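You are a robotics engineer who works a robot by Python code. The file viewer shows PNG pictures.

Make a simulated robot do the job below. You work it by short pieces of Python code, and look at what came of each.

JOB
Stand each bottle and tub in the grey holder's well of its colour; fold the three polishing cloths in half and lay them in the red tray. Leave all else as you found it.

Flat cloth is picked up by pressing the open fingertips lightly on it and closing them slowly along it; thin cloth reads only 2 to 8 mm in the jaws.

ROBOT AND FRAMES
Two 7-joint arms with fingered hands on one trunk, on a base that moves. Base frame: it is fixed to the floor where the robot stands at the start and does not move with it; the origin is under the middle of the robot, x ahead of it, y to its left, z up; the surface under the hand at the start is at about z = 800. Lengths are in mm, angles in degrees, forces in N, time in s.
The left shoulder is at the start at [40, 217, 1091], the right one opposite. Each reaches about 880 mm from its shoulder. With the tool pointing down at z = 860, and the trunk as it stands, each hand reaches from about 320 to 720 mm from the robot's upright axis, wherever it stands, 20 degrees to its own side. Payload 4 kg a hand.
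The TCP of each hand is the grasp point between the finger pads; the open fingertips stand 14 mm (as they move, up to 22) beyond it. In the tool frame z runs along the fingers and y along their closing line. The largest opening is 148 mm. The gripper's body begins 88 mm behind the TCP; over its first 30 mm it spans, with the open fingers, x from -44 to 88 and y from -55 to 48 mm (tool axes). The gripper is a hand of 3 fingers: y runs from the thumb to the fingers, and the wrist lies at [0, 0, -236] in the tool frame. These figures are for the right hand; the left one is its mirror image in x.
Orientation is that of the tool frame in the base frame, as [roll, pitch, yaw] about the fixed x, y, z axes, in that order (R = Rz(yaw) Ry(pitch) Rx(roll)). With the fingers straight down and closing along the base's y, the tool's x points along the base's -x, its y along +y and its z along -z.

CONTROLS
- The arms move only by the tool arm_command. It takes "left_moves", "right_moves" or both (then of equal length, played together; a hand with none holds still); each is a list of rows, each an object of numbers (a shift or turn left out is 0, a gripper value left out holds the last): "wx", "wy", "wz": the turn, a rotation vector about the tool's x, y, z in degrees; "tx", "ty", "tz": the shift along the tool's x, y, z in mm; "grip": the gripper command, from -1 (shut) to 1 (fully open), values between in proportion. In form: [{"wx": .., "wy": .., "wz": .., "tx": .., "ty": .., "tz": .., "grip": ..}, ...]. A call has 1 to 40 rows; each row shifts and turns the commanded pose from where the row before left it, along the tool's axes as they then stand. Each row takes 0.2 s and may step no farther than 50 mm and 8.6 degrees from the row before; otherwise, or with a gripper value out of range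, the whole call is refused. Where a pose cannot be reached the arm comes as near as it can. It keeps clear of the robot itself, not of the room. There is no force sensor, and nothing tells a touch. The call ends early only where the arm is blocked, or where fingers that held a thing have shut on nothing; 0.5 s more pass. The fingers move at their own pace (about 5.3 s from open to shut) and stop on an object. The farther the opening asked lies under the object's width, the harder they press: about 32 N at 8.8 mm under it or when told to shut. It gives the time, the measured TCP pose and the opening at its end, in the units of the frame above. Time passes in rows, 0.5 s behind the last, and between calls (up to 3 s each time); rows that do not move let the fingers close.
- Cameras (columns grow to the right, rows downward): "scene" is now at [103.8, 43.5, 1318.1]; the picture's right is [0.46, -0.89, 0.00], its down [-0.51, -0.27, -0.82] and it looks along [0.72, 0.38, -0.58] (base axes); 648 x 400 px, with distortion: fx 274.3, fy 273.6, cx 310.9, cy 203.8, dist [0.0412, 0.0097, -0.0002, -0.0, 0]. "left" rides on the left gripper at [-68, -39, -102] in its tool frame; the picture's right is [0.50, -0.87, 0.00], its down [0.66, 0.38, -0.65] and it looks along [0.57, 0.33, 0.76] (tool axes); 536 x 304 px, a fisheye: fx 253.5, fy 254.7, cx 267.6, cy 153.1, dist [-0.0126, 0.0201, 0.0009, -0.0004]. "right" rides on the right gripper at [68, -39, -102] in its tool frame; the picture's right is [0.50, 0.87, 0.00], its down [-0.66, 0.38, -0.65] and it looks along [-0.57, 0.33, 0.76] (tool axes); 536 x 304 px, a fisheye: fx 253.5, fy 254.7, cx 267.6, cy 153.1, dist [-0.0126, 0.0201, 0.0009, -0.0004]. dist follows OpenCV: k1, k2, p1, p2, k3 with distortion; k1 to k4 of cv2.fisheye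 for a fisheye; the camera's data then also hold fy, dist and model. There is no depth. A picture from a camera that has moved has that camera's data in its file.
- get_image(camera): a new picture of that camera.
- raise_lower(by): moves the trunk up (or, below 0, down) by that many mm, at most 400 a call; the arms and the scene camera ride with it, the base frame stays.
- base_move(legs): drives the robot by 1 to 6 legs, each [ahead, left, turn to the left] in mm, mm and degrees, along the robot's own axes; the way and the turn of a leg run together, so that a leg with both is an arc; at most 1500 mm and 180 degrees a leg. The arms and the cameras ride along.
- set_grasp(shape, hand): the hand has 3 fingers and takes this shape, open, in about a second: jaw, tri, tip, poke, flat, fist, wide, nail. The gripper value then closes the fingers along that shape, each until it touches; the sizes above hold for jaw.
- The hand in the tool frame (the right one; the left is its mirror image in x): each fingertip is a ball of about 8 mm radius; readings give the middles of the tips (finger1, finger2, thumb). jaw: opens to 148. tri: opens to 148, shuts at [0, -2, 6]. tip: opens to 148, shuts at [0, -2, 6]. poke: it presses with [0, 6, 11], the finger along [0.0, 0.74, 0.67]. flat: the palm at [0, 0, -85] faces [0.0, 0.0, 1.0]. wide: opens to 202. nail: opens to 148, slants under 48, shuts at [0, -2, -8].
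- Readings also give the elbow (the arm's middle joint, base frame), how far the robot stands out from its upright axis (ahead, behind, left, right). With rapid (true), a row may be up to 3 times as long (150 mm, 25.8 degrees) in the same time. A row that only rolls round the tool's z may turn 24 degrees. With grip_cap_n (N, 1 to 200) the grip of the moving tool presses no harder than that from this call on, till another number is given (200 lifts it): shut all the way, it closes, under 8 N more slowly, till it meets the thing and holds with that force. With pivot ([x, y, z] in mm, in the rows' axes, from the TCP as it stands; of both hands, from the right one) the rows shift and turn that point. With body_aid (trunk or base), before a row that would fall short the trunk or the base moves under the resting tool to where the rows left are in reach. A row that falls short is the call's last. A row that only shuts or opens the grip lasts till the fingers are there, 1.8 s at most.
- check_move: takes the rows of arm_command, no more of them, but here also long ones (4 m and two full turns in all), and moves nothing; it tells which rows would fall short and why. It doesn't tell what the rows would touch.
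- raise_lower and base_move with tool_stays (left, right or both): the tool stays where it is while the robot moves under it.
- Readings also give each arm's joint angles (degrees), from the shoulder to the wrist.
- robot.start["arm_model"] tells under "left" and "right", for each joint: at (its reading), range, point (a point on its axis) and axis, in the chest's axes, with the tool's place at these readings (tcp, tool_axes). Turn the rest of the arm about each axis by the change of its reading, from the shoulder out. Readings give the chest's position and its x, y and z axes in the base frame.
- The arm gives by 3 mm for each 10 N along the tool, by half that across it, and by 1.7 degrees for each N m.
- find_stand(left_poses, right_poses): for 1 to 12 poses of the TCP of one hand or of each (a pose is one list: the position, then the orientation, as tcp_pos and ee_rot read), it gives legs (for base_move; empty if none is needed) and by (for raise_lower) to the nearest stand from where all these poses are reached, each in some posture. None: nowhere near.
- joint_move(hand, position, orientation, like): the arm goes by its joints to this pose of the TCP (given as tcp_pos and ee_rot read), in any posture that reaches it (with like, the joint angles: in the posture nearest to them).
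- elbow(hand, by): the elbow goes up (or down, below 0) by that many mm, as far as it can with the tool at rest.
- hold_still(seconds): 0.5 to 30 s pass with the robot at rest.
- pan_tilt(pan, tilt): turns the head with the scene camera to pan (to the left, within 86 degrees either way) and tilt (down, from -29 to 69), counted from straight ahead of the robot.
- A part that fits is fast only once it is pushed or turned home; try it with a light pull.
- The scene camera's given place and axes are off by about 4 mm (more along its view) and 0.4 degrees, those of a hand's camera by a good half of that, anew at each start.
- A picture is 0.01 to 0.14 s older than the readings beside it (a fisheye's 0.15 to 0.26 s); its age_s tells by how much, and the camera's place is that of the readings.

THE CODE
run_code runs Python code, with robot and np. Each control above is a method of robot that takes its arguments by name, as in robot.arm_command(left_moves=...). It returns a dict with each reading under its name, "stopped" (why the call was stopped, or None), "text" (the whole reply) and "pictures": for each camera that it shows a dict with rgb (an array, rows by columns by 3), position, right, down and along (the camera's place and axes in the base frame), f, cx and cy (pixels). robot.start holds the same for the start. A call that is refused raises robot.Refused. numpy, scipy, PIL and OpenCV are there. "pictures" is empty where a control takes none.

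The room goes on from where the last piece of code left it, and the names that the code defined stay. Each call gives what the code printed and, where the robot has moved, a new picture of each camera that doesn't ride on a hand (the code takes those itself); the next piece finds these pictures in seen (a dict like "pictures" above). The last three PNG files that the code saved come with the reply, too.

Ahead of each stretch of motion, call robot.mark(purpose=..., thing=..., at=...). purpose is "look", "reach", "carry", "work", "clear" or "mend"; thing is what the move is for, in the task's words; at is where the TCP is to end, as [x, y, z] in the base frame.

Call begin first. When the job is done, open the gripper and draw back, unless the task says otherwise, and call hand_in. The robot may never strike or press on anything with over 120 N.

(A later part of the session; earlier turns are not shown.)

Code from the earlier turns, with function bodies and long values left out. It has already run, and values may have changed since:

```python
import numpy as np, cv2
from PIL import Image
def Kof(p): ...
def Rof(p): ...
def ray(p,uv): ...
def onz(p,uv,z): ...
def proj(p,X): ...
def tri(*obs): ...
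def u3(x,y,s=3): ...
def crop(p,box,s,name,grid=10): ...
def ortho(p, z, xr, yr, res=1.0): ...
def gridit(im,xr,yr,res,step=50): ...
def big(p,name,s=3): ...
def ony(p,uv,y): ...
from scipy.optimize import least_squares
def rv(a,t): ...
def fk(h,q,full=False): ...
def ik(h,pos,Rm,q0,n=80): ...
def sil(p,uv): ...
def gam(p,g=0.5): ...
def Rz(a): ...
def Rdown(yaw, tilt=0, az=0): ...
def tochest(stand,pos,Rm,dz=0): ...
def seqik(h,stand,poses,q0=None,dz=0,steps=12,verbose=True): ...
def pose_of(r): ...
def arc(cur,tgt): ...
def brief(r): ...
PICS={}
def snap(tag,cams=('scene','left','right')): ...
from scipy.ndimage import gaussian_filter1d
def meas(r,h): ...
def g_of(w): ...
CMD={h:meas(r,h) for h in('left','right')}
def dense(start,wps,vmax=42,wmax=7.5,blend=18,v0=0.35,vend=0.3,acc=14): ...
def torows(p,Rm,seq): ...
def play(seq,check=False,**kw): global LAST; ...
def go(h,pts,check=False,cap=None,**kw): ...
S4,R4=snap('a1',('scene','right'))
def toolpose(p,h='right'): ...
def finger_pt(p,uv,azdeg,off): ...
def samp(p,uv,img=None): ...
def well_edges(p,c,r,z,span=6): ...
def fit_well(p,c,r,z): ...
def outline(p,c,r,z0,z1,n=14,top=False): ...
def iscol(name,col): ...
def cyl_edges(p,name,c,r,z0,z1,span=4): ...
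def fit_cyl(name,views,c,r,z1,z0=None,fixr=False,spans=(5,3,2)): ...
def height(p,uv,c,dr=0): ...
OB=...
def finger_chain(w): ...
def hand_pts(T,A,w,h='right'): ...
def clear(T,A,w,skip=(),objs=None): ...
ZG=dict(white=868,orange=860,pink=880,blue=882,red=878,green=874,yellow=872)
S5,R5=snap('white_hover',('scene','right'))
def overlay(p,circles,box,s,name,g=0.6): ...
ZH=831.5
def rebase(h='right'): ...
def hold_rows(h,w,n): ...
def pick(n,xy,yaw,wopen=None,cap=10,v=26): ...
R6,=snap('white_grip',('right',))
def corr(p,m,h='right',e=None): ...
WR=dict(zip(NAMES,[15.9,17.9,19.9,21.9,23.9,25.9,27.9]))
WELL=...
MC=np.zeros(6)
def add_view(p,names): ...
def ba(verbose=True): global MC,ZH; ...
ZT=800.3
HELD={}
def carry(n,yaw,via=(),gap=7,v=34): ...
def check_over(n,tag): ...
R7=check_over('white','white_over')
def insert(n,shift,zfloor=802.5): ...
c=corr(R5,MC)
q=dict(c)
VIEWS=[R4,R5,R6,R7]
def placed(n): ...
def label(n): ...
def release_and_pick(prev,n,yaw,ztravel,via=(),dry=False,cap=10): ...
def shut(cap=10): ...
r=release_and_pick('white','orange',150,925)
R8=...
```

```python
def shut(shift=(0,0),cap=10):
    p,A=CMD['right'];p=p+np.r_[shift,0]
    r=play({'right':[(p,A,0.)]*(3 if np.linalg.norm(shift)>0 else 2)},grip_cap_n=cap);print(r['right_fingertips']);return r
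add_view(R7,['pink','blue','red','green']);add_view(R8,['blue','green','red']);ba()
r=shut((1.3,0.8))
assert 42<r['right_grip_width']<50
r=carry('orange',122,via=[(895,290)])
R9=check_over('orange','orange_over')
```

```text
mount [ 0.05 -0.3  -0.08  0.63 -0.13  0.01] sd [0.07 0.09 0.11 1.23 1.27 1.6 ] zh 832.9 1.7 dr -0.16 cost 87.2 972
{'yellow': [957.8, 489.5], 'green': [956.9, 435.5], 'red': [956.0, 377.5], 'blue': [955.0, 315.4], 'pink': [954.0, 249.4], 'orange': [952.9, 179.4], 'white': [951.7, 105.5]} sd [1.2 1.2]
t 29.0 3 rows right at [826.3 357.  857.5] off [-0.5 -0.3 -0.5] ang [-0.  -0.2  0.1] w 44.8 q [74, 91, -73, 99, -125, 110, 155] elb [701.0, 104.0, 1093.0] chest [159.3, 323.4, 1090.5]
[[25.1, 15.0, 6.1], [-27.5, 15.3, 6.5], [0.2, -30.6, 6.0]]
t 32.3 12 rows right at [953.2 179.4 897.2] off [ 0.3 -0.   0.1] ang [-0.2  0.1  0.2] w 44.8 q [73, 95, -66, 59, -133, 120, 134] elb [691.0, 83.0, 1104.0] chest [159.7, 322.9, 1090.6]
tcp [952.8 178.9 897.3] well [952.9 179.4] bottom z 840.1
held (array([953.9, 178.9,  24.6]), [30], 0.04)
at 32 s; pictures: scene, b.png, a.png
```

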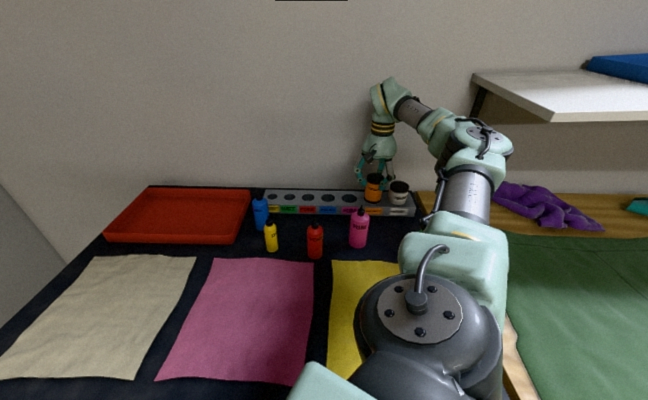

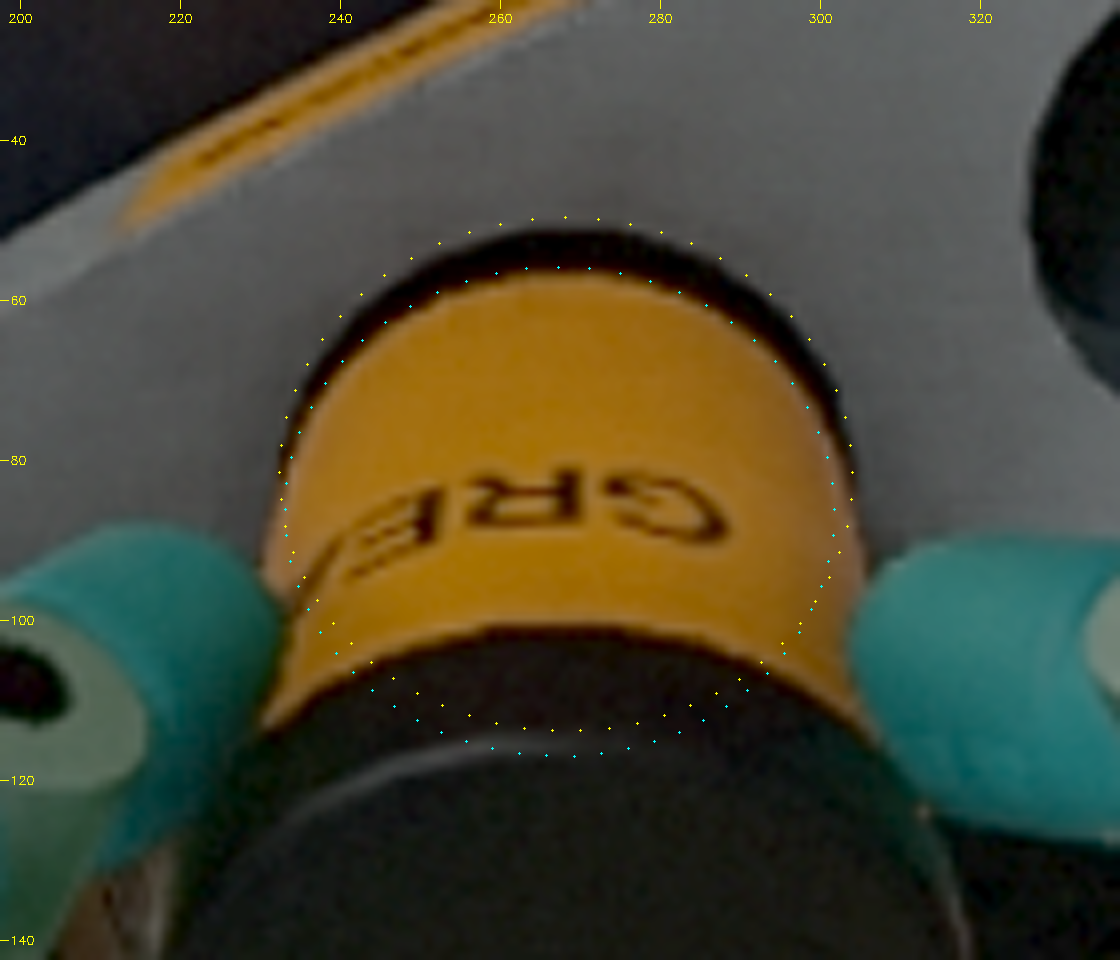

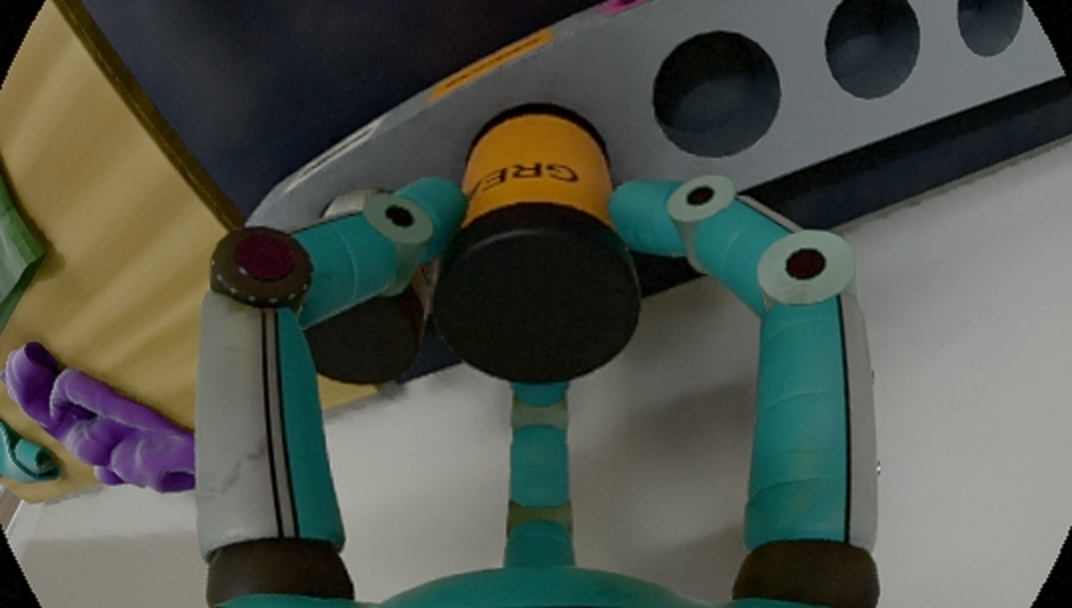

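```python
def seated(r,n,pre):
    # hand reached its depth and the thing has not slid in the fingers
    p=PICS[n+'_in_right'];a=cv2.GaussianBlur(pre['rgb'],(3,3),0)[85:190,235:300].astype(float);b=cv2.GaussianBlur(p['rgb'],(3,3),0)[85:190,235:300].astype(float)
    a=(a-a.mean())/a.std();b=(b-b.mean())/b.std();cc=(a*b).mean();dz=r['right_tcp_pos'][2]-CMD['right'][0][2]
    print('seated? corr',round(cc,3),'dz',round(dz,1));return cc>0.9 and dz<3 and not r['stopped']
r=insert('orange',np.array([0.,0.]),807.3)
Image.open('a.png').save('c.png')
if seated(r,'orange',R9):
    placed('orange');ZG['pink']=878
    r=release_and_pick('orange','pink',130,955)
    if r:
        R10,=snap('pink_pre',('right',));big(gam(R10,0.7),'a.png',2)
        print(fit_cyl('pink',[corr(R10,MC)],OB['pink'],22.6,865),toolpose(R10)[0].round(1))
```

```text
t 34.1 6 rows right at [953.1 179.5 865.4] off [-0.1  0.1  0.9] ang [ 0.3 -0.3 -0. ] w 44.8 q [72, 96, -73, 60, -123, 109, 140] elb [688.0, 78.0, 1102.0] chest [159.7, 322.8, 1090.6]
seated? corr 0.962 dz 0.9
least clearance (23, 'pink') 12 rows
t 38.0 13 rows right at [793.  240.1 878.7] off [-0.4  0.8  0.7] ang [ 0.3 -0.  -0.1] w 58.4 q [89, 109, -84, 110, -126, 116, 164] elb [637.0, 6.0, 1093.0] chest [159.0, 322.7, 1087.7]
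(array([794.1, 239.2,  22.4]), [40], 0.01) [792.7 239.7 878.6]
at 38 s; pictures: scene, c.png, a.png
```

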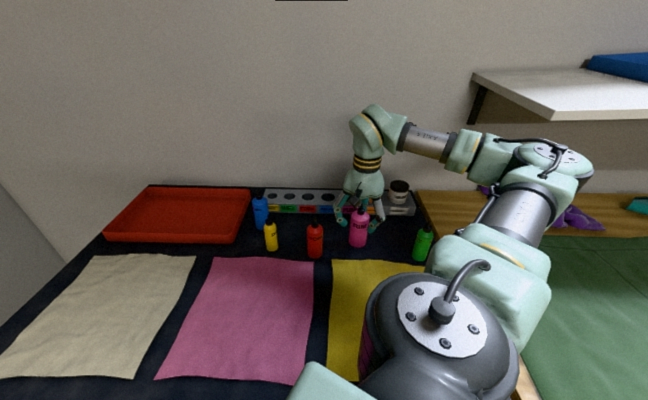

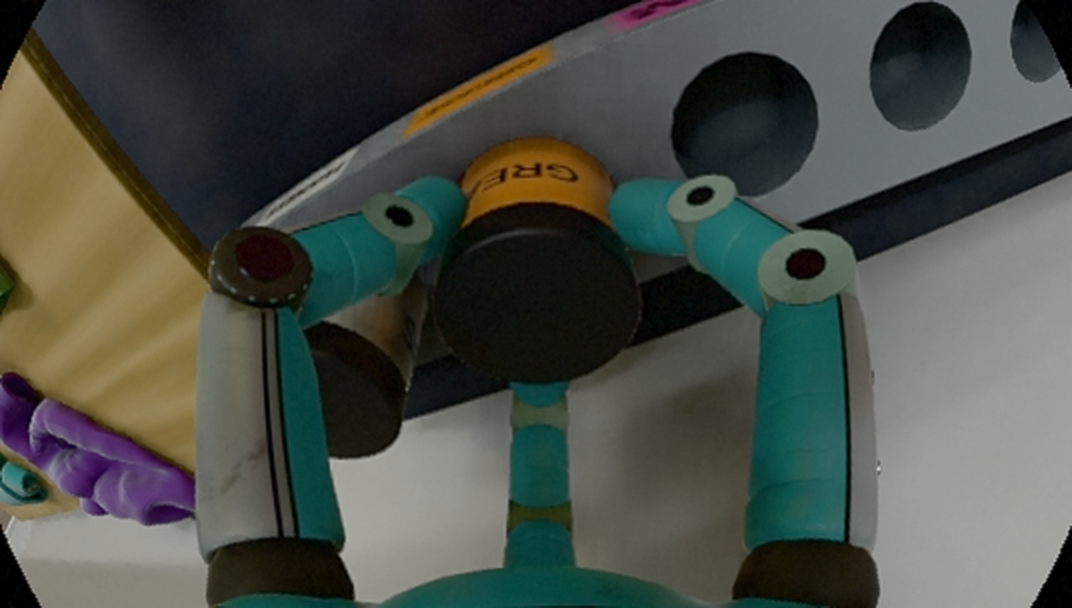

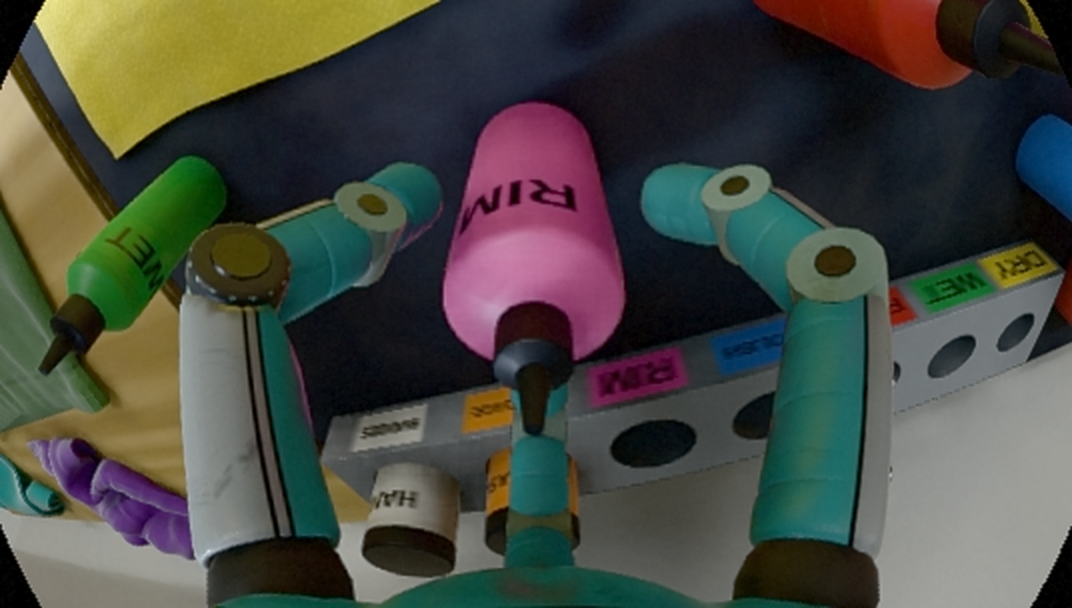

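```python
add_view(R9,['pink','blue','red']);add_view(R10,['pink','green','yellow']);ba()
r=shut((1.2,-0.6),cap=8)
assert 38<r['right_grip_width']<46
r=carry('pink',124)
R11=check_over('pink','pink_over')
```

```text
mount [ 0.03 -0.36 -0.13  0.36 -1.32  0.02] sd [0.06 0.07 0.1  0.65 0.73 1.6 ] zh 832.8 1.7 dr -0.12 cost 107.0 1243
{'yellow': [957.9, 488.6], 'green': [957.0, 434.6], 'red': [956.2, 376.5], 'blue': [955.2, 314.5], 'pink': [954.2, 248.4], 'orange': [953.2, 178.4], 'white': [952.1, 104.3]} sd [0.6 0.7]
t 39.2 3 rows right at [794.  239.5 879. ] off [-0.6  0.8  1. ] ang [ 0.3 -0.  -0. ] w 39.5 q [89, 109, -84, 110, -126, 116, 164] elb [637.0, 6.0, 1093.0] chest [159.0, 322.7, 1087.7]
[[24.2, 13.4, 6.3], [-26.5, 15.0, 6.0], [-0.1, -27.6, 6.2]]
t 41.8 10 rows right at [955.2 248.3 918.4] off [ 1.  -0.1 -0.1] ang [ 0.1 -0.1 -0. ] w 38.8 q [77, 87, -60, 60, -146, 130, 132] elb [709.0, 123.0, 1096.0] chest [159.8, 323.2, 1090.8]
tcp [954.9 247.8 918.5] well [954.2 248.4] bottom z 839.8
held (array([957.3, 247.8,  22.8]), [34], 0.06)
at 42 s; pictures: scene, b.png, a.png
```

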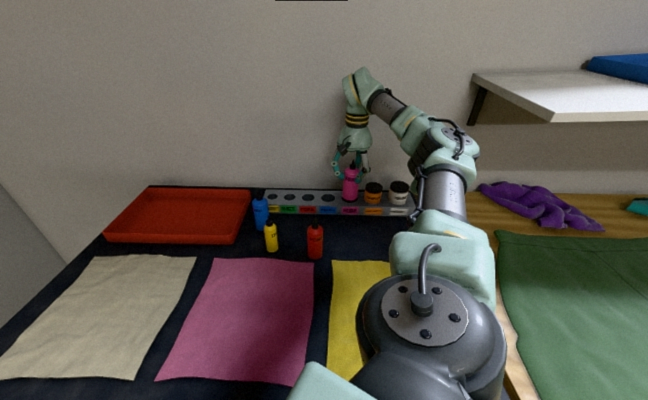

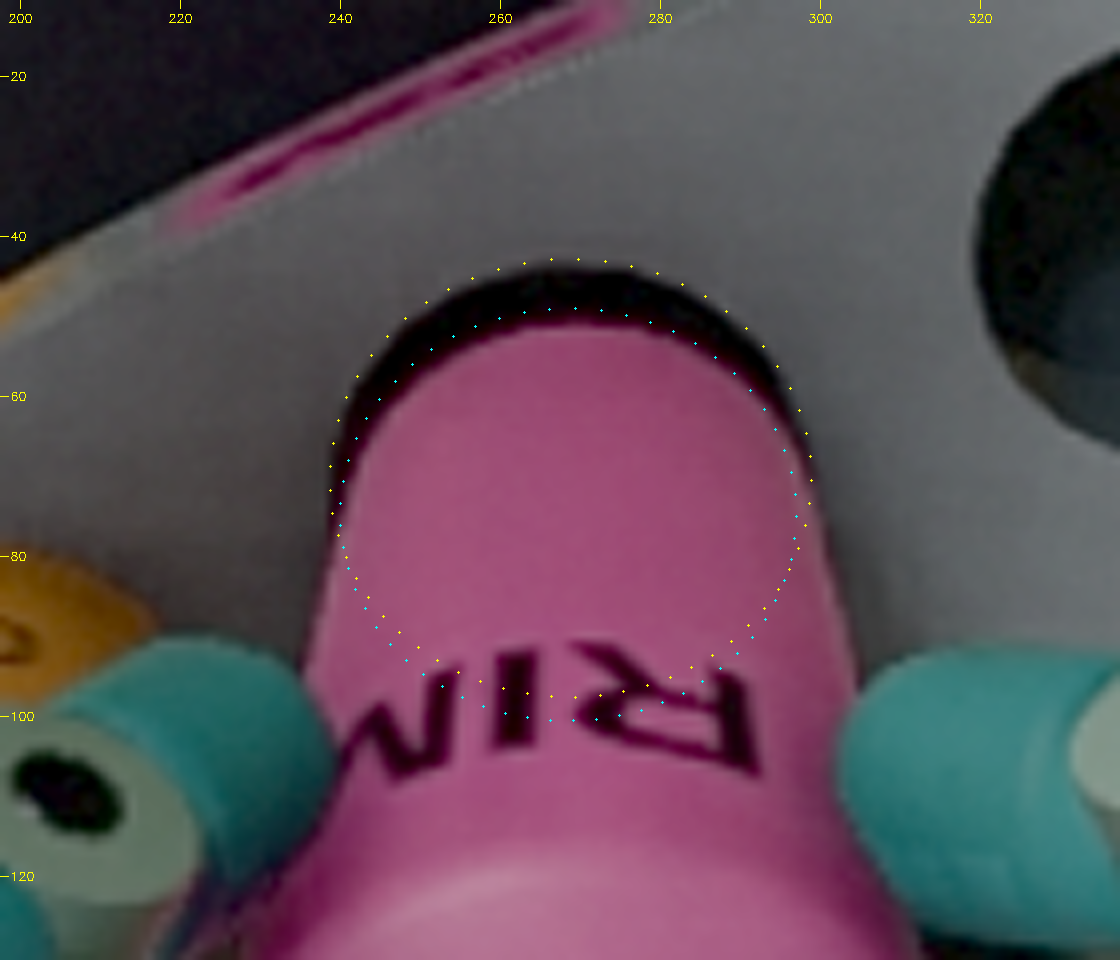

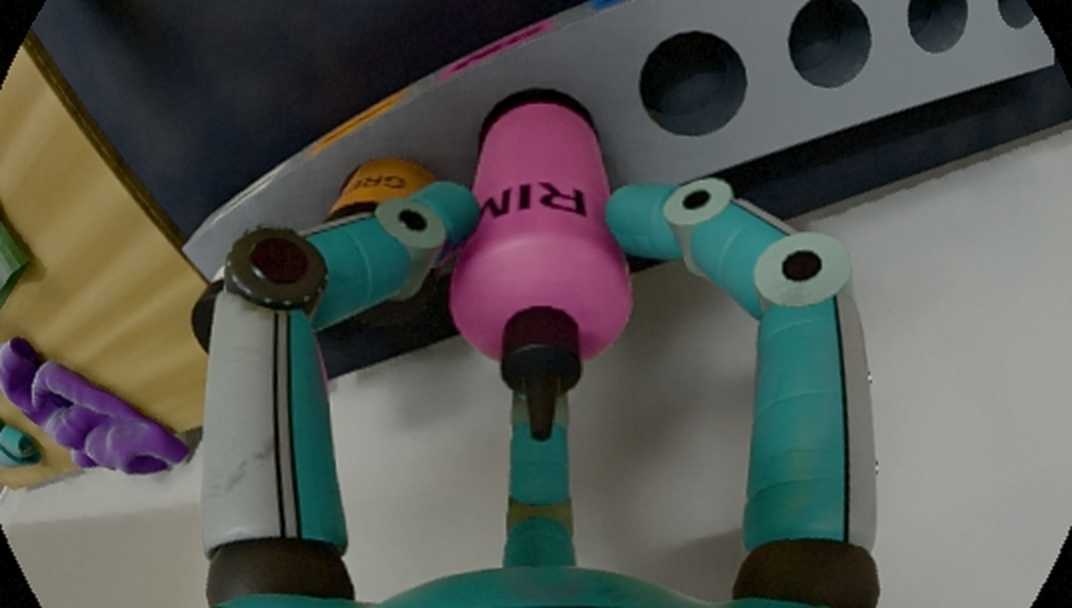

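```python
def rim_seen(p,n):
    c=corr(p,MC);v=c['position'][:2]-WELL[n];a0=np.arctan2(v[1],v[0]);an=a0+np.radians(np.linspace(-62,62,21));rr=np.arange(WR[n]-3,WR[n]+3.5,0.1)
    X=np.stack([WELL[n][0]+np.outer(np.cos(an),rr),WELL[n][1]+np.outer(np.sin(an),rr),np.full((len(an),len(rr)),ZH)],2)
    g=samp(c,proj(c,X.reshape(-1,3))).mean(1).reshape(len(an),-1);d=gaussian_filter1d(g,3,axis=1,order=1);e=X[np.arange(len(an)),d.argmax(1),:2]
    s=least_squares(lambda x:np.linalg.norm(e-x,axis=1)-(WR[n]-0.3),WELL[n],loss='cauchy',f_scale=0.3);return s.x,np.median(np.abs(s.fun))
def shift_for(p,n):
    c=corr(p,MC);T,A=toolpose(p);zb=T[2]-HELD['dz'];f=fit_cyl(n,[c],T,OB[n][2]+0.4,zb+35,z0=zb,spans=(5,2,2));w,e=rim_seen(p,n)
    print('held',f,'rim',w.round(1),round(e,2),'shift',(w-f[0][:2]).round(1));return w-f[0][:2]
sh=shift_for(R11,'pink');assert np.linalg.norm(sh-[-2.3,0.3])<1.2
r=insert('pink',sh,807.5)
Image.open('a.png').save('c.png')
if seated(r,'pink',R11):
    placed('pink');ZG['blue']=882
    print(fit_cyl('blue',[corr(p,MC) for p in (R4,R5,R8)],OB['blue'],20.5,888));OB['blue'][:2]=fit_cyl('blue',[corr(p,MC) for p in (R4,R5,R8)],OB['blue'],20.5,888)[0][:2].tolist()
    r=release_and_pick('pink','blue',165,968)
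    if r:
        R12,=snap('blue_pre',('right',));big(gam(R12,0.7),'a.png',2)
        print(fit_cyl('blue',[corr(R12,MC)],OB['blue'],20.5,865),toolpose(R12)[0].round(1))
```

```text
held (array([957.3, 247.8,  22.7]), [42], 0.07) rim [954.4 248.6] 0.1 shift [-2.9  0.8]
t 43.3 6 rows right at [952.4 249.3 886.8] off [0.1 0.2 0.6] ang [ 0.1 -0.1 -0.1] w 38.8 q [71, 89, -63, 62, -135, 119, 140] elb [706.0, 114.0, 1093.0] chest [159.8, 323.1, 1090.7]
seated? corr 0.977 dz 0.6
(array([852.1, 501.5,  20.3]), [39, 30, 20], 0.26)
least clearance (15, 'blue') 14 rows
t 47.6 15 rows right at [851.6 501.9 881.7] off [-0.5  0.4 -0.3] ang [-0.2 -0.  -0.2] w 53.9 q [84, 67, -75, 78, -136, 122, 135] elb [733.0, 249.0, 1082.0] chest [159.6, 324.2, 1092.3]
(array([853.2, 502.3,  20.4]), [42], 0.02) [851.7 501.6 881.7]
at 48 s; pictures: scene, c.png, a.png
```

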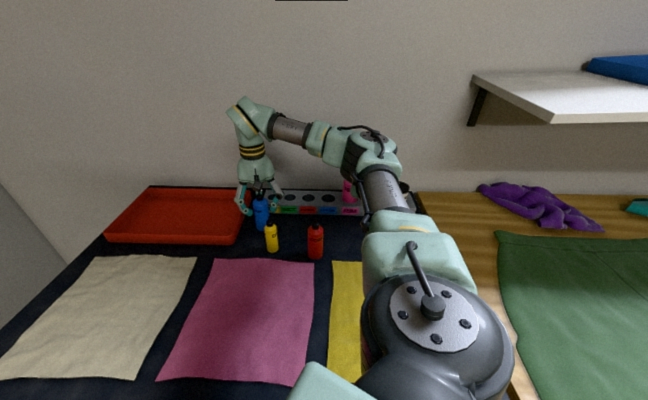

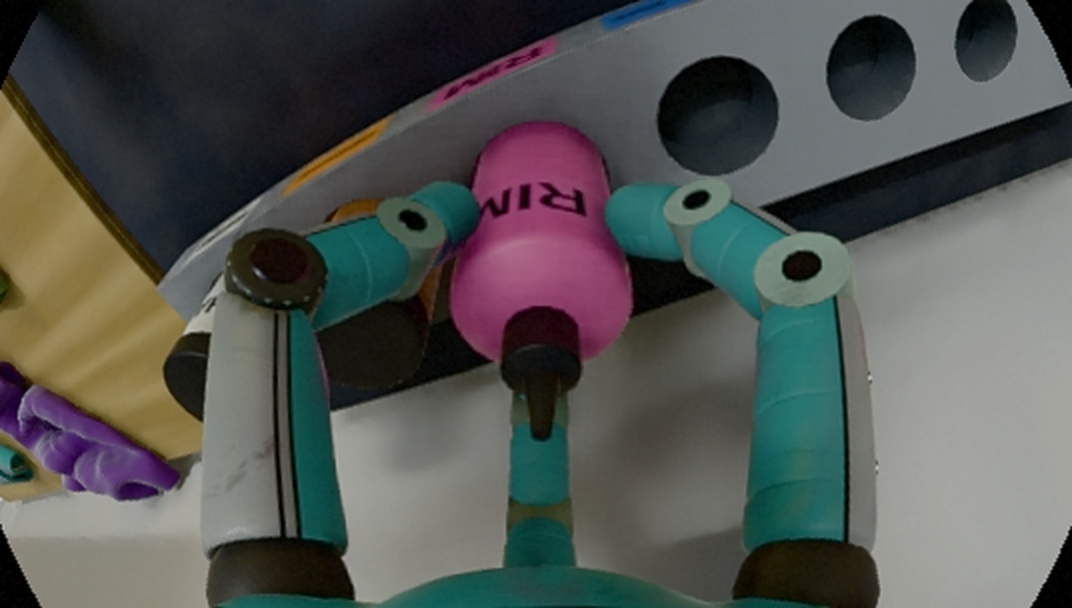

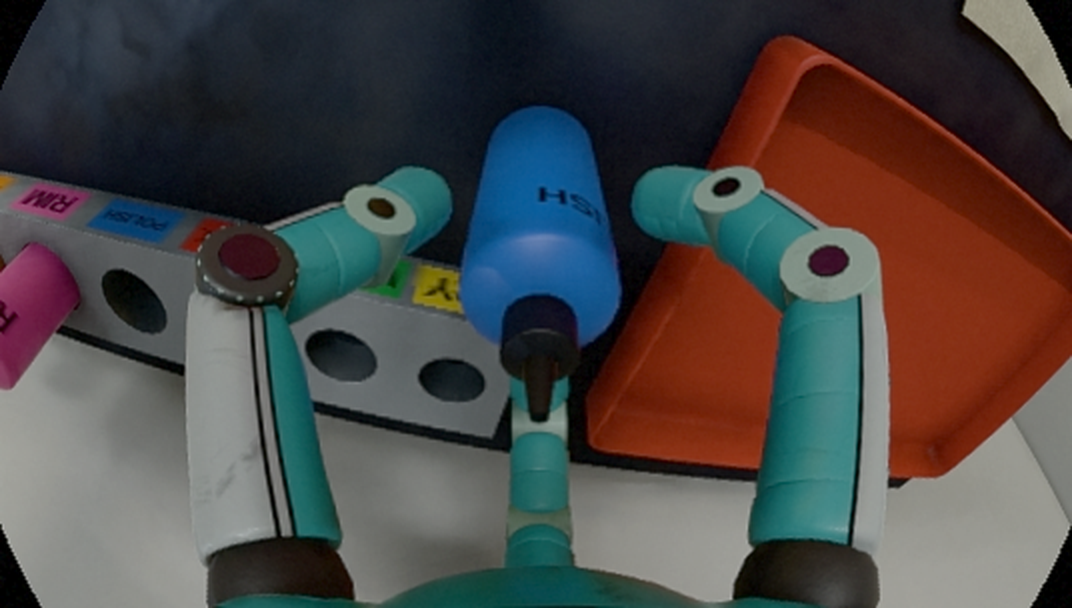

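```python
def carry(n,yaw,via=(),gap=7,v=34,dry=False):
    rebase();p0=CMD['right'][0].copy();HELD['dz']=p0[2]-ZT;HELD['n']=n
    zc=ZH+HELD['dz'];w=np.array(WELL[n]);y0=np.degrees(np.arctan2(CMD['right'][1][1,0],CMD['right'][1][0,0]))%360
    pts=[np.array(x,float) for x in via]+[w];u=(pts[0]-p0[:2]);u/=np.linalg.norm(u);u2=w-(pts[-2] if via else p0[:2]);u2/=np.linalg.norm(u2)
    P_=[np.r_[p0[:2]+4*u,zc+16]]+[np.r_[x,zc+22] for x in pts[:-1]]+[np.r_[w-10*u2,zc+20],np.r_[w,zc+gap]]
    s=np.r_[0,np.cumsum([np.linalg.norm(b[:2]-a[:2]) for a,b in zip(P_[:-1],P_[1:])])];f=np.clip(s/(s[-1]*0.8),0,1)
    seq=dense({'right':(*CMD['right'],0.)},[{'right':(q,Rdown(y0+(yaw-y0)*k),0.)} for q,k in zip(P_,f)],vmax=v,blend=10,acc=11)
    cl=min(clear(p,A,2*OB[n][2],[n]) for p,A,_ in seq['right'])
    cb=min((round(np.linalg.norm(p[:2]-o[:2])-o[2]-OB[n][2]),k) for p,_,_ in seq['right'] for k,o in OB.items() if k!=n)
    print('clearance hand',cl,'bottle',cb);c=play(seq,check=True)
    if dry or cl[0]<6 or cb[0]<8 or 'every row is in reach' not in c['text']: return None
    robot.mark(purpose="carry",thing=label(n),at=[float(w[0]),float(w[1]),float(p0[2]+7)])
    return play(seq)
add_view(R11,['blue','red','green']);add_view(R12,['blue','green','yellow']);ba()
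r=shut((0,0),cap=8)
assert 33<r['right_grip_width']<42
r=carry('blue',123)
if r: R13=check_over('blue','blue_over');sh=shift_for(R13,'blue')
```

```text
mount [ 0.08 -0.38 -0.09  0.44 -1.24  0.01] sd [0.06 0.06 0.08 0.56 0.59 1.6 ] zh 832.6 1.6 dr -0.12 cost 127.1 1518
{'yellow': [957.9, 488.2], 'green': [957.1, 434.2], 'red': [956.2, 376.3], 'blue': [955.2, 314.3], 'pink': [954.2, 248.3], 'orange': [953.3, 178.2], 'white': [952.1, 104.2]} sd [0.6 0.6]
t 49.0 2 rows right at [851.6 501.7 881.7] off [-0.5  0.2 -0.3] ang [-0.2  0.1 -0.2] w 35.0 q [84, 67, -75, 78, -136, 122, 135] elb [733.0, 248.0, 1082.0] chest [159.6, 324.2, 1092.3]
[[22.3, 13.2, 5.7], [-25.5, 15.2, 6.3], [0.2, -24.6, 5.7]]
clearance hand (28, 'pink') bottle (24, 'pink')
11 rows; every row is in reach
right fingertips at the last pose, as now bent (base frame): [[955.0, 340.0, 915.0], [982.0, 301.0, 915.0], [936.0, 301.0, 915.0]]
t 51.6 11 rows right at [956.  314.5 921.4] off [0.8 0.2 0.4] ang [ 0.1 -0.  -0.2] w 34.6 q [91, 80, -75, 58, -144, 129, 140] elb [722.0, 165.0, 1102.0] chest [160.0, 323.5, 1092.3]
tcp [955.8 314.1 921.5] well [955.2 314.3] bottom z 840.1
held (array([958.9, 314.6,  20.6]), [34], 0.23)
held (array([958.8, 314.7,  20.6]), [42], 0.19) rim [955.8 312.8] 0.09 shift [-3.  -1.9]
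at 52 s; pictures: scene, b.png, a.png
```

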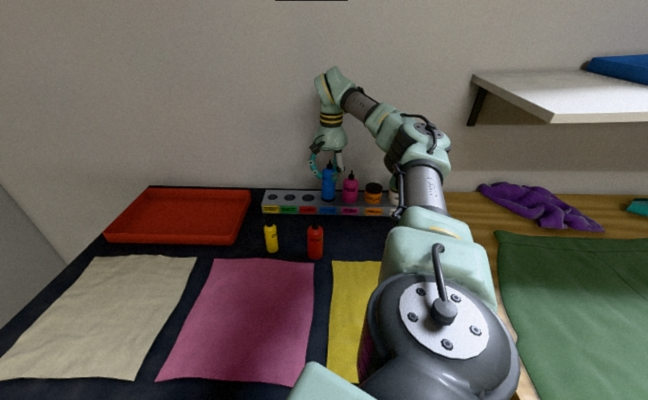

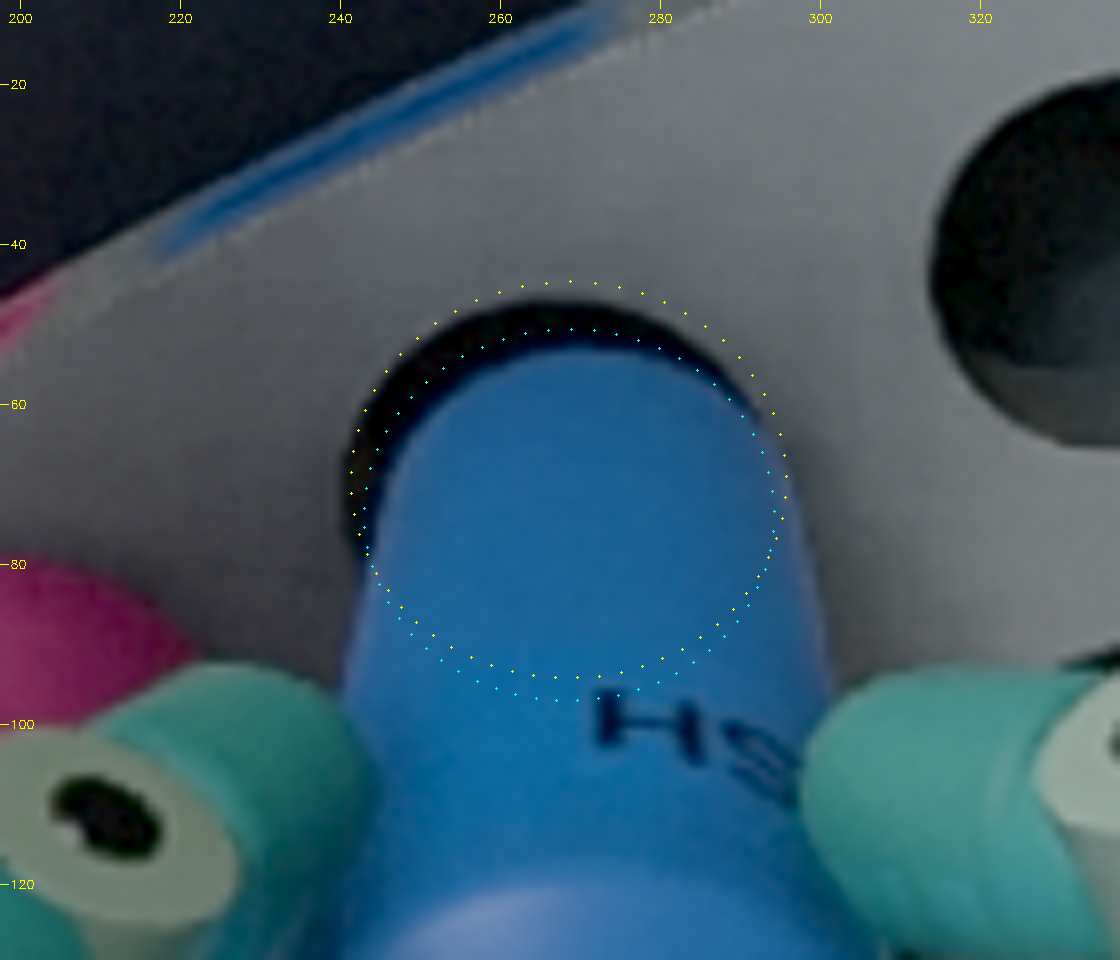

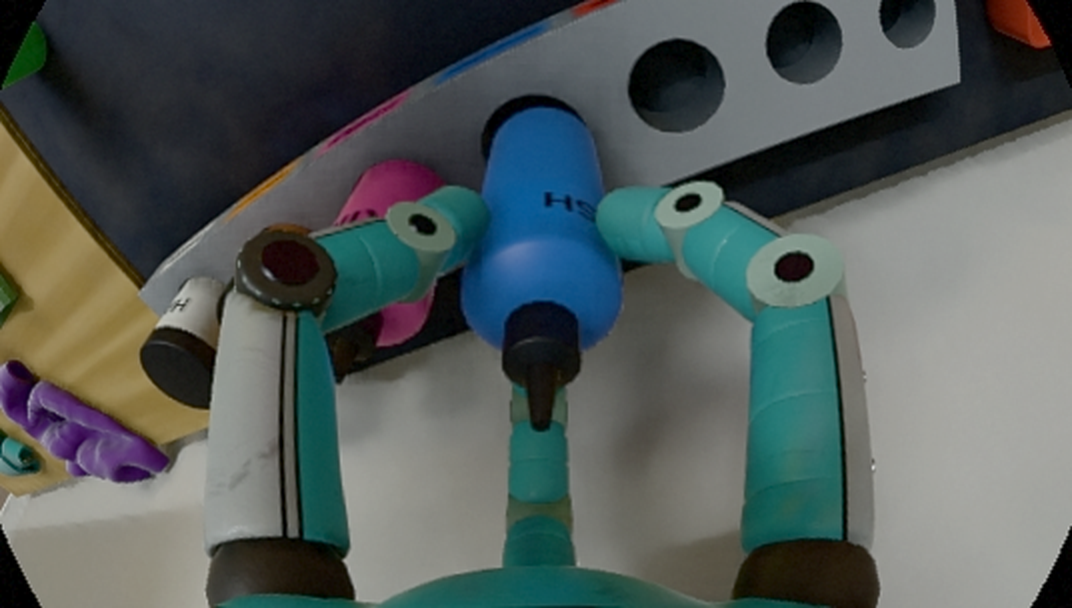

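```python
def insert(n,shift,zfloor=807.5):
    rebase();p0,A=CMD['right'];y=np.degrees(np.arctan2(A[1,0],A[0,0]));xy=p0[:2]+shift;zb=zfloor+HELD['dz']
    zs=[p0[2]-1,p0[2]-4,p0[2]-9,p0[2]-17,p0[2]-26,zb+1.5,zb]
    r=play({'right':[(np.r_[xy,z],Rdown(y),0.) for z in zs]})
    p,=snap(n+'_in',('right',));big(gam(p,0.7),'c.png',2);return r
def next_pick(prev,n,yaw,zt,via=()):
    placed(prev);r=release_and_pick(prev,n,yaw,zt,via)
    if r:
        p,=snap(n+'_pre',('right',));big(gam(p,0.7),'a.png',2)
        print(fit_cyl(n,[corr(p,MC)],OB[n],OB[n][2]+.5,862),toolpose(p)[0].round(1))
    return r
for n in ('red','green','yellow'):
    f=fit_cyl(n,[corr(p,MC) for p in (R4,R5,R8,R10)],OB[n],OB[n][2]+.6,OB[n][3]-4);print(n,f);OB[n][:2]=f[0][:2].tolist()
r=insert('blue',sh)
if seated(r,'blue',R13):
    ZG['red']=877
    r=next_pick('blue','red',176,972)
```

```text
red (array([748. , 349.9,  18.7]), [37, 34, 0, 15], 0.24)
green (array([744.8,  89.9,  16.6]), [30, 0, 0, 31], 0.27)
yellow (array([765.4, 462.5,  14.5]), [7, 22, 41, 2], 0.23)
t 53.7 7 rows right at [952.6 312.8 889.6] off [-0.4  0.2  0.7] ang [ 0.1 -0.2  0.1] w 34.6 q [84, 82, -74, 61, -137, 121, 146] elb [720.0, 155.0, 1092.0] chest [159.5, 323.5, 1092.3]
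seated? corr 0.967 dz 0.7
least clearance (16, 'blue') 15 rows
t 58.3 16 rows right at [747.  348.5 875.9] off [-1.  -1.4 -1.1] ang [ 0.2 -0.   0.3] w 50.4 q [97, 96, -92, 118, -127, 116, 139] elb [686.0, 74.0, 1088.0] chest [159.0, 323.2, 1089.0]
(array([748.1, 351. ,  18.6]), [36], 0.07) [747.  348.3 875.9]
at 58 s; pictures: scene, c.png, a.png
```

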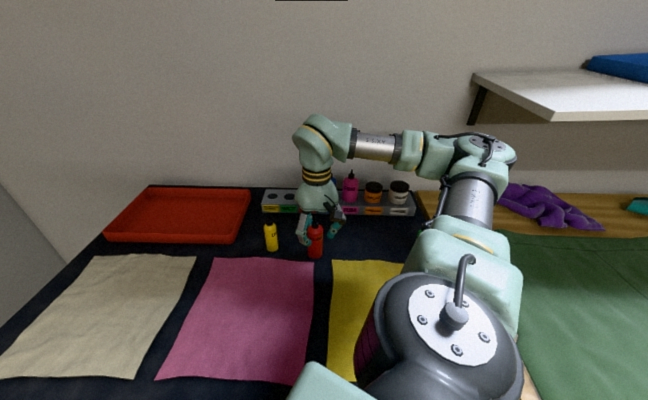

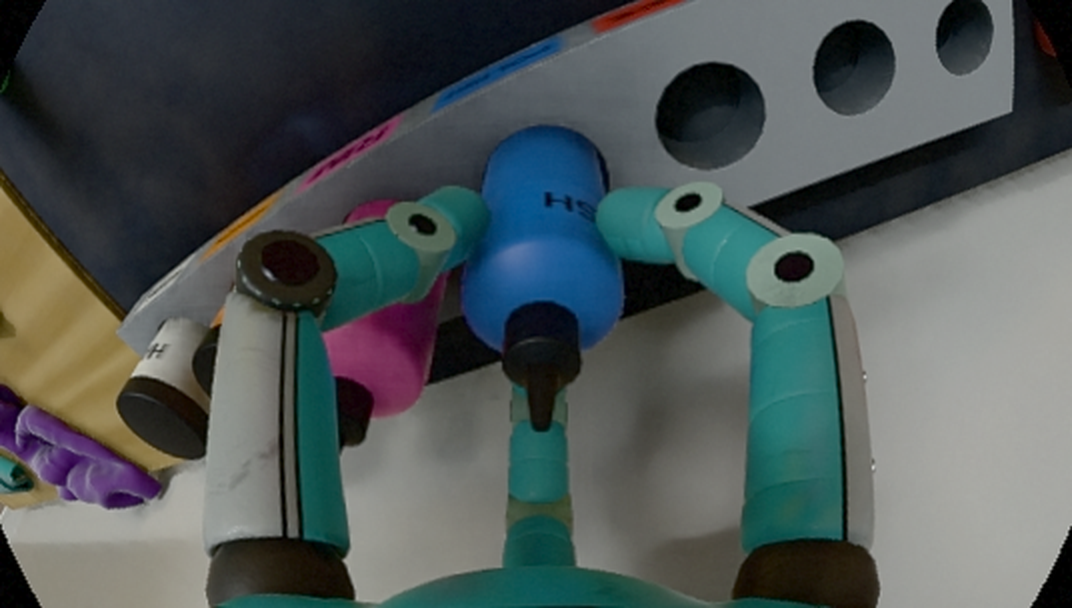

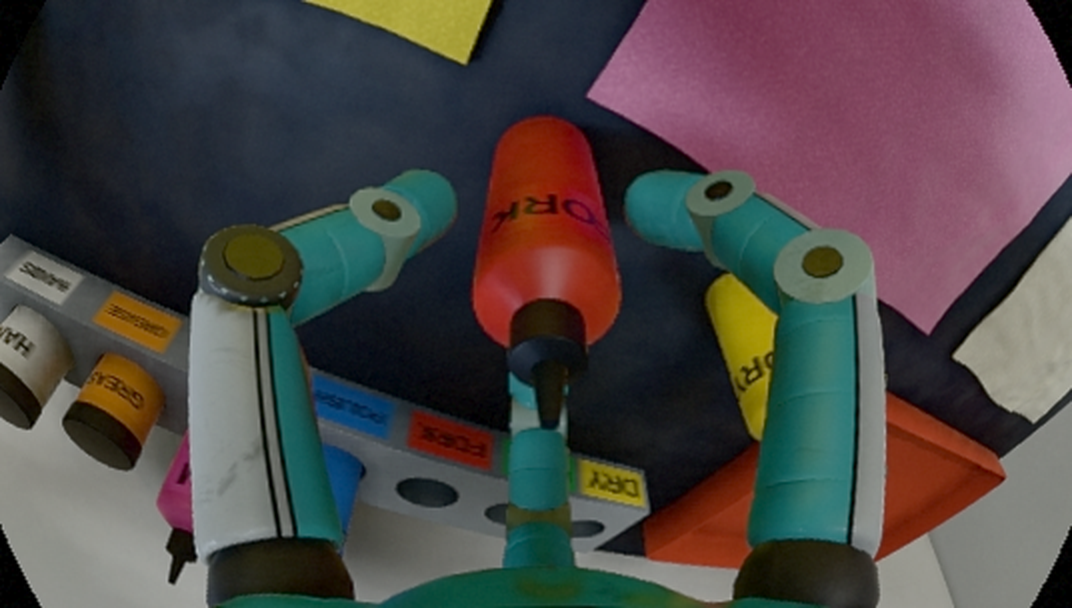

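```python
r=shut((0,2.0),cap=8)
assert 28<r['right_grip_width']<38
add_view(R13,['red','green','yellow']);add_view(PICS['blue_in_right'],['red','green','yellow']);ba()
W0=dict(WELL)
def aim(n): # the held bottles sit about 2 mm toward finger 2
    WELL[n]=[W0[n][0]-2.4,W0[n][1]-0.3]
aim('red');r=carry('red',123);WELL['red']=W0['red']
if r: R14=check_over('red','red_over');sh=shift_for(R14,'red')
```

```text
t 59.5 3 rows right at [747.5 350.4 875.7] off [-0.5 -1.5 -1.3] ang [ 0.2 -0.   0.3] w 30.8 q [97, 96, -92, 118, -127, 116, 139] elb [687.0, 76.0, 1088.0] chest [159.0, 323.2, 1089.0]
[[20.4, 12.8, 6.1], [-22.3, 13.2, 6.0], [-1.0, -21.9, 6.2]]
mount [ 0.07 -0.37 -0.08  0.47 -1.59  0.02] sd [0.05 0.06 0.07 0.52 0.55 1.6 ] zh 832.5 1.6 dr -0.12 cost 147.7 1794
{'yellow': [957.9, 487.8], 'green': [957.0, 433.9], 'red': [956.1, 375.9], 'blue': [955.1, 314.0], 'pink': [954.1, 247.9], 'orange': [953.1, 177.8], 'white': [951.9, 103.8]} sd [0.5 0.5]
clearance hand (23, 'blue') bottle (23, 'blue')
13 rows; every row is in reach
right fingertips at the last pose, as now bent (base frame): [[953.0, 399.0, 910.0], [977.0, 364.0, 910.0], [935.0, 363.0, 910.0]]
t 62.6 13 rows right at [953.7 375.1 915.4] off [ 0.  -0.5  0.5] ang [-0.3 -0.1  0.1] w 30.8 q [97, 74, -87, 55, -138, 124, 147] elb [730.0, 208.0, 1110.0] chest [159.9, 323.9, 1090.4]
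tcp [953.3 374.6 915.2] well [956.1 375.9] bottom z 839.8
held (array([955.5, 375. ,  18.7]), [32], 0.01)
held (array([955.5, 375. ,  18.7]), [42], 0.04) rim [956.4 376.1] 0.1 shift [0.9 1.1]
at 63 s; pictures: scene, b.png, a.png
```

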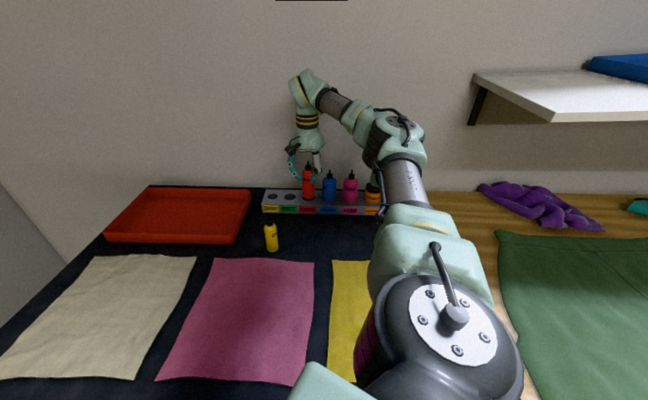

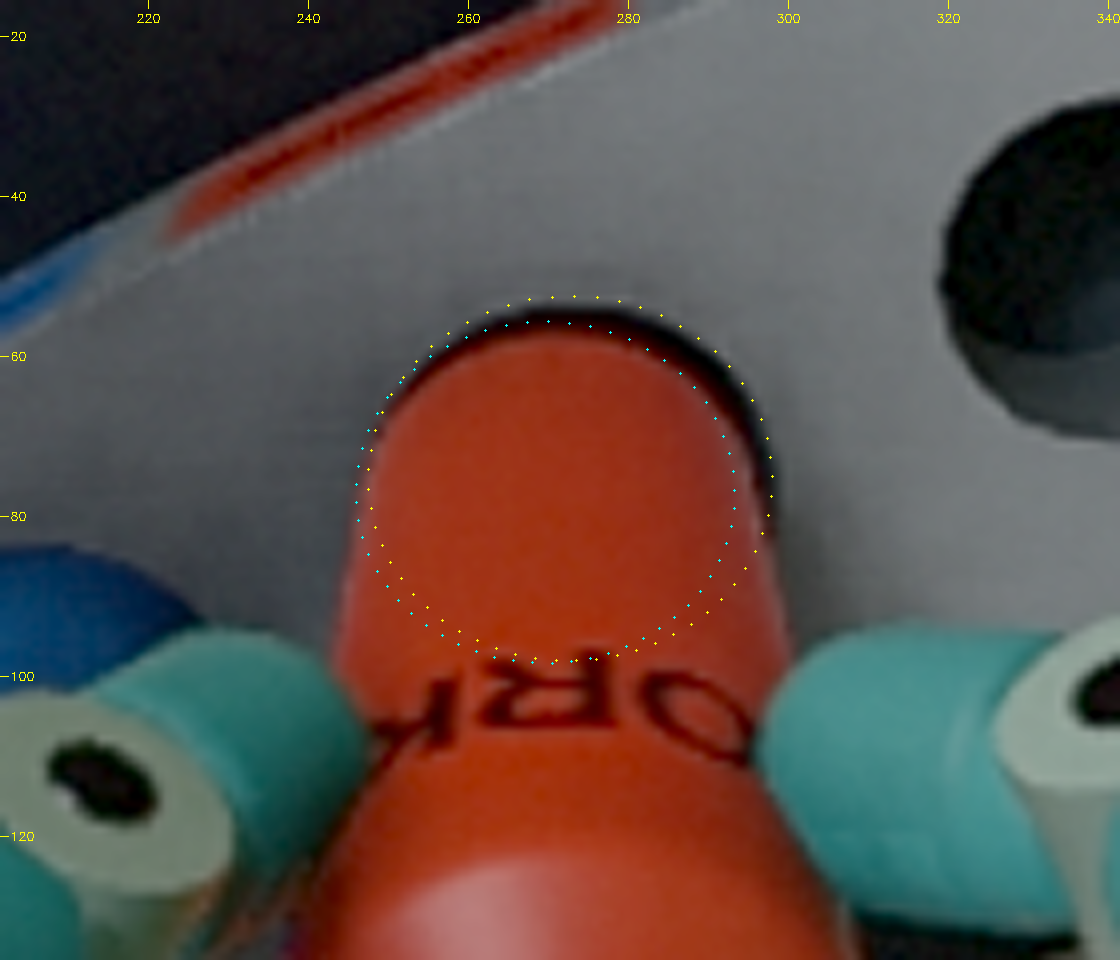

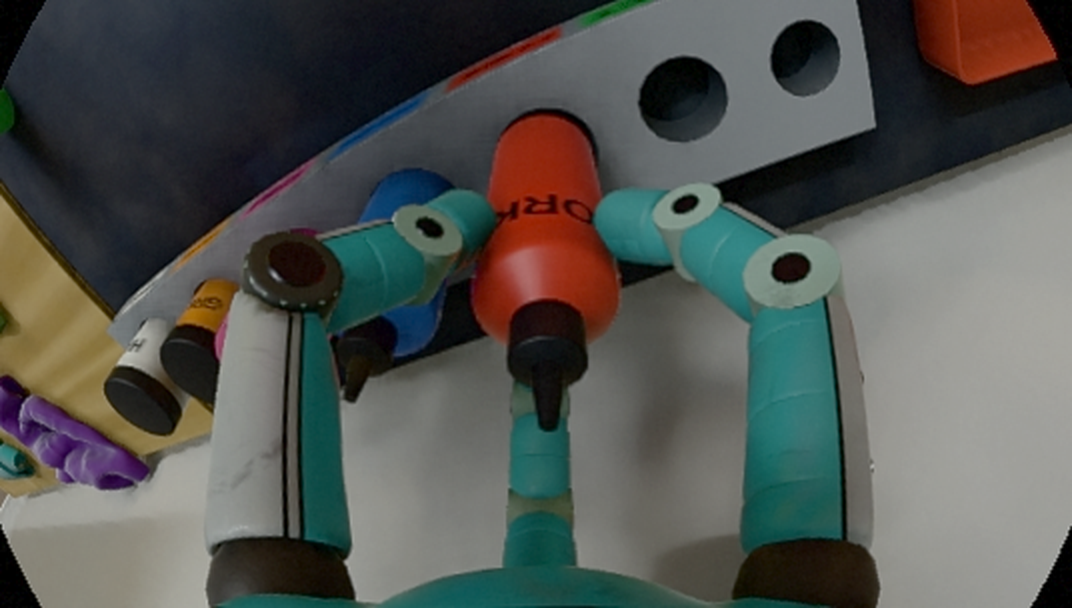

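```python
r=insert('red',sh)
if seated(r,'red',R14):
    ZG['green']=873;OB['green'][:2]=[744.2,91]
    r=next_pick('red','green',132,968)
```

```text
t 64.4 7 rows right at [955.2 376.7 883.4] off [0.6 0.5 0.5] ang [ 0.2 -0.1 -0.1] w 31.1 q [91, 74, -84, 56, -133, 117, 151] elb [730.0, 206.0, 1096.0] chest [159.5, 323.7, 1090.4]
seated? corr 0.966 dz 0.5
least clearance (14, 'blue') 16 rows
t 69.2 17 rows right at [742.8  92.3 872.5] off [-1.4  1.3 -0.5] ang [ 0.   0.1 -0.2] w 45.5 q [98, 131, -88, 114, -136, 125, 138] elb [524.0, -76.0, 1060.0] chest [158.4, 322.2, 1090.7]
(array([744.4,  90.5,  16.7]), [41], 0.21) [742.6  91.8 872.5]
at 69 s; pictures: scene, c.png, a.png
```

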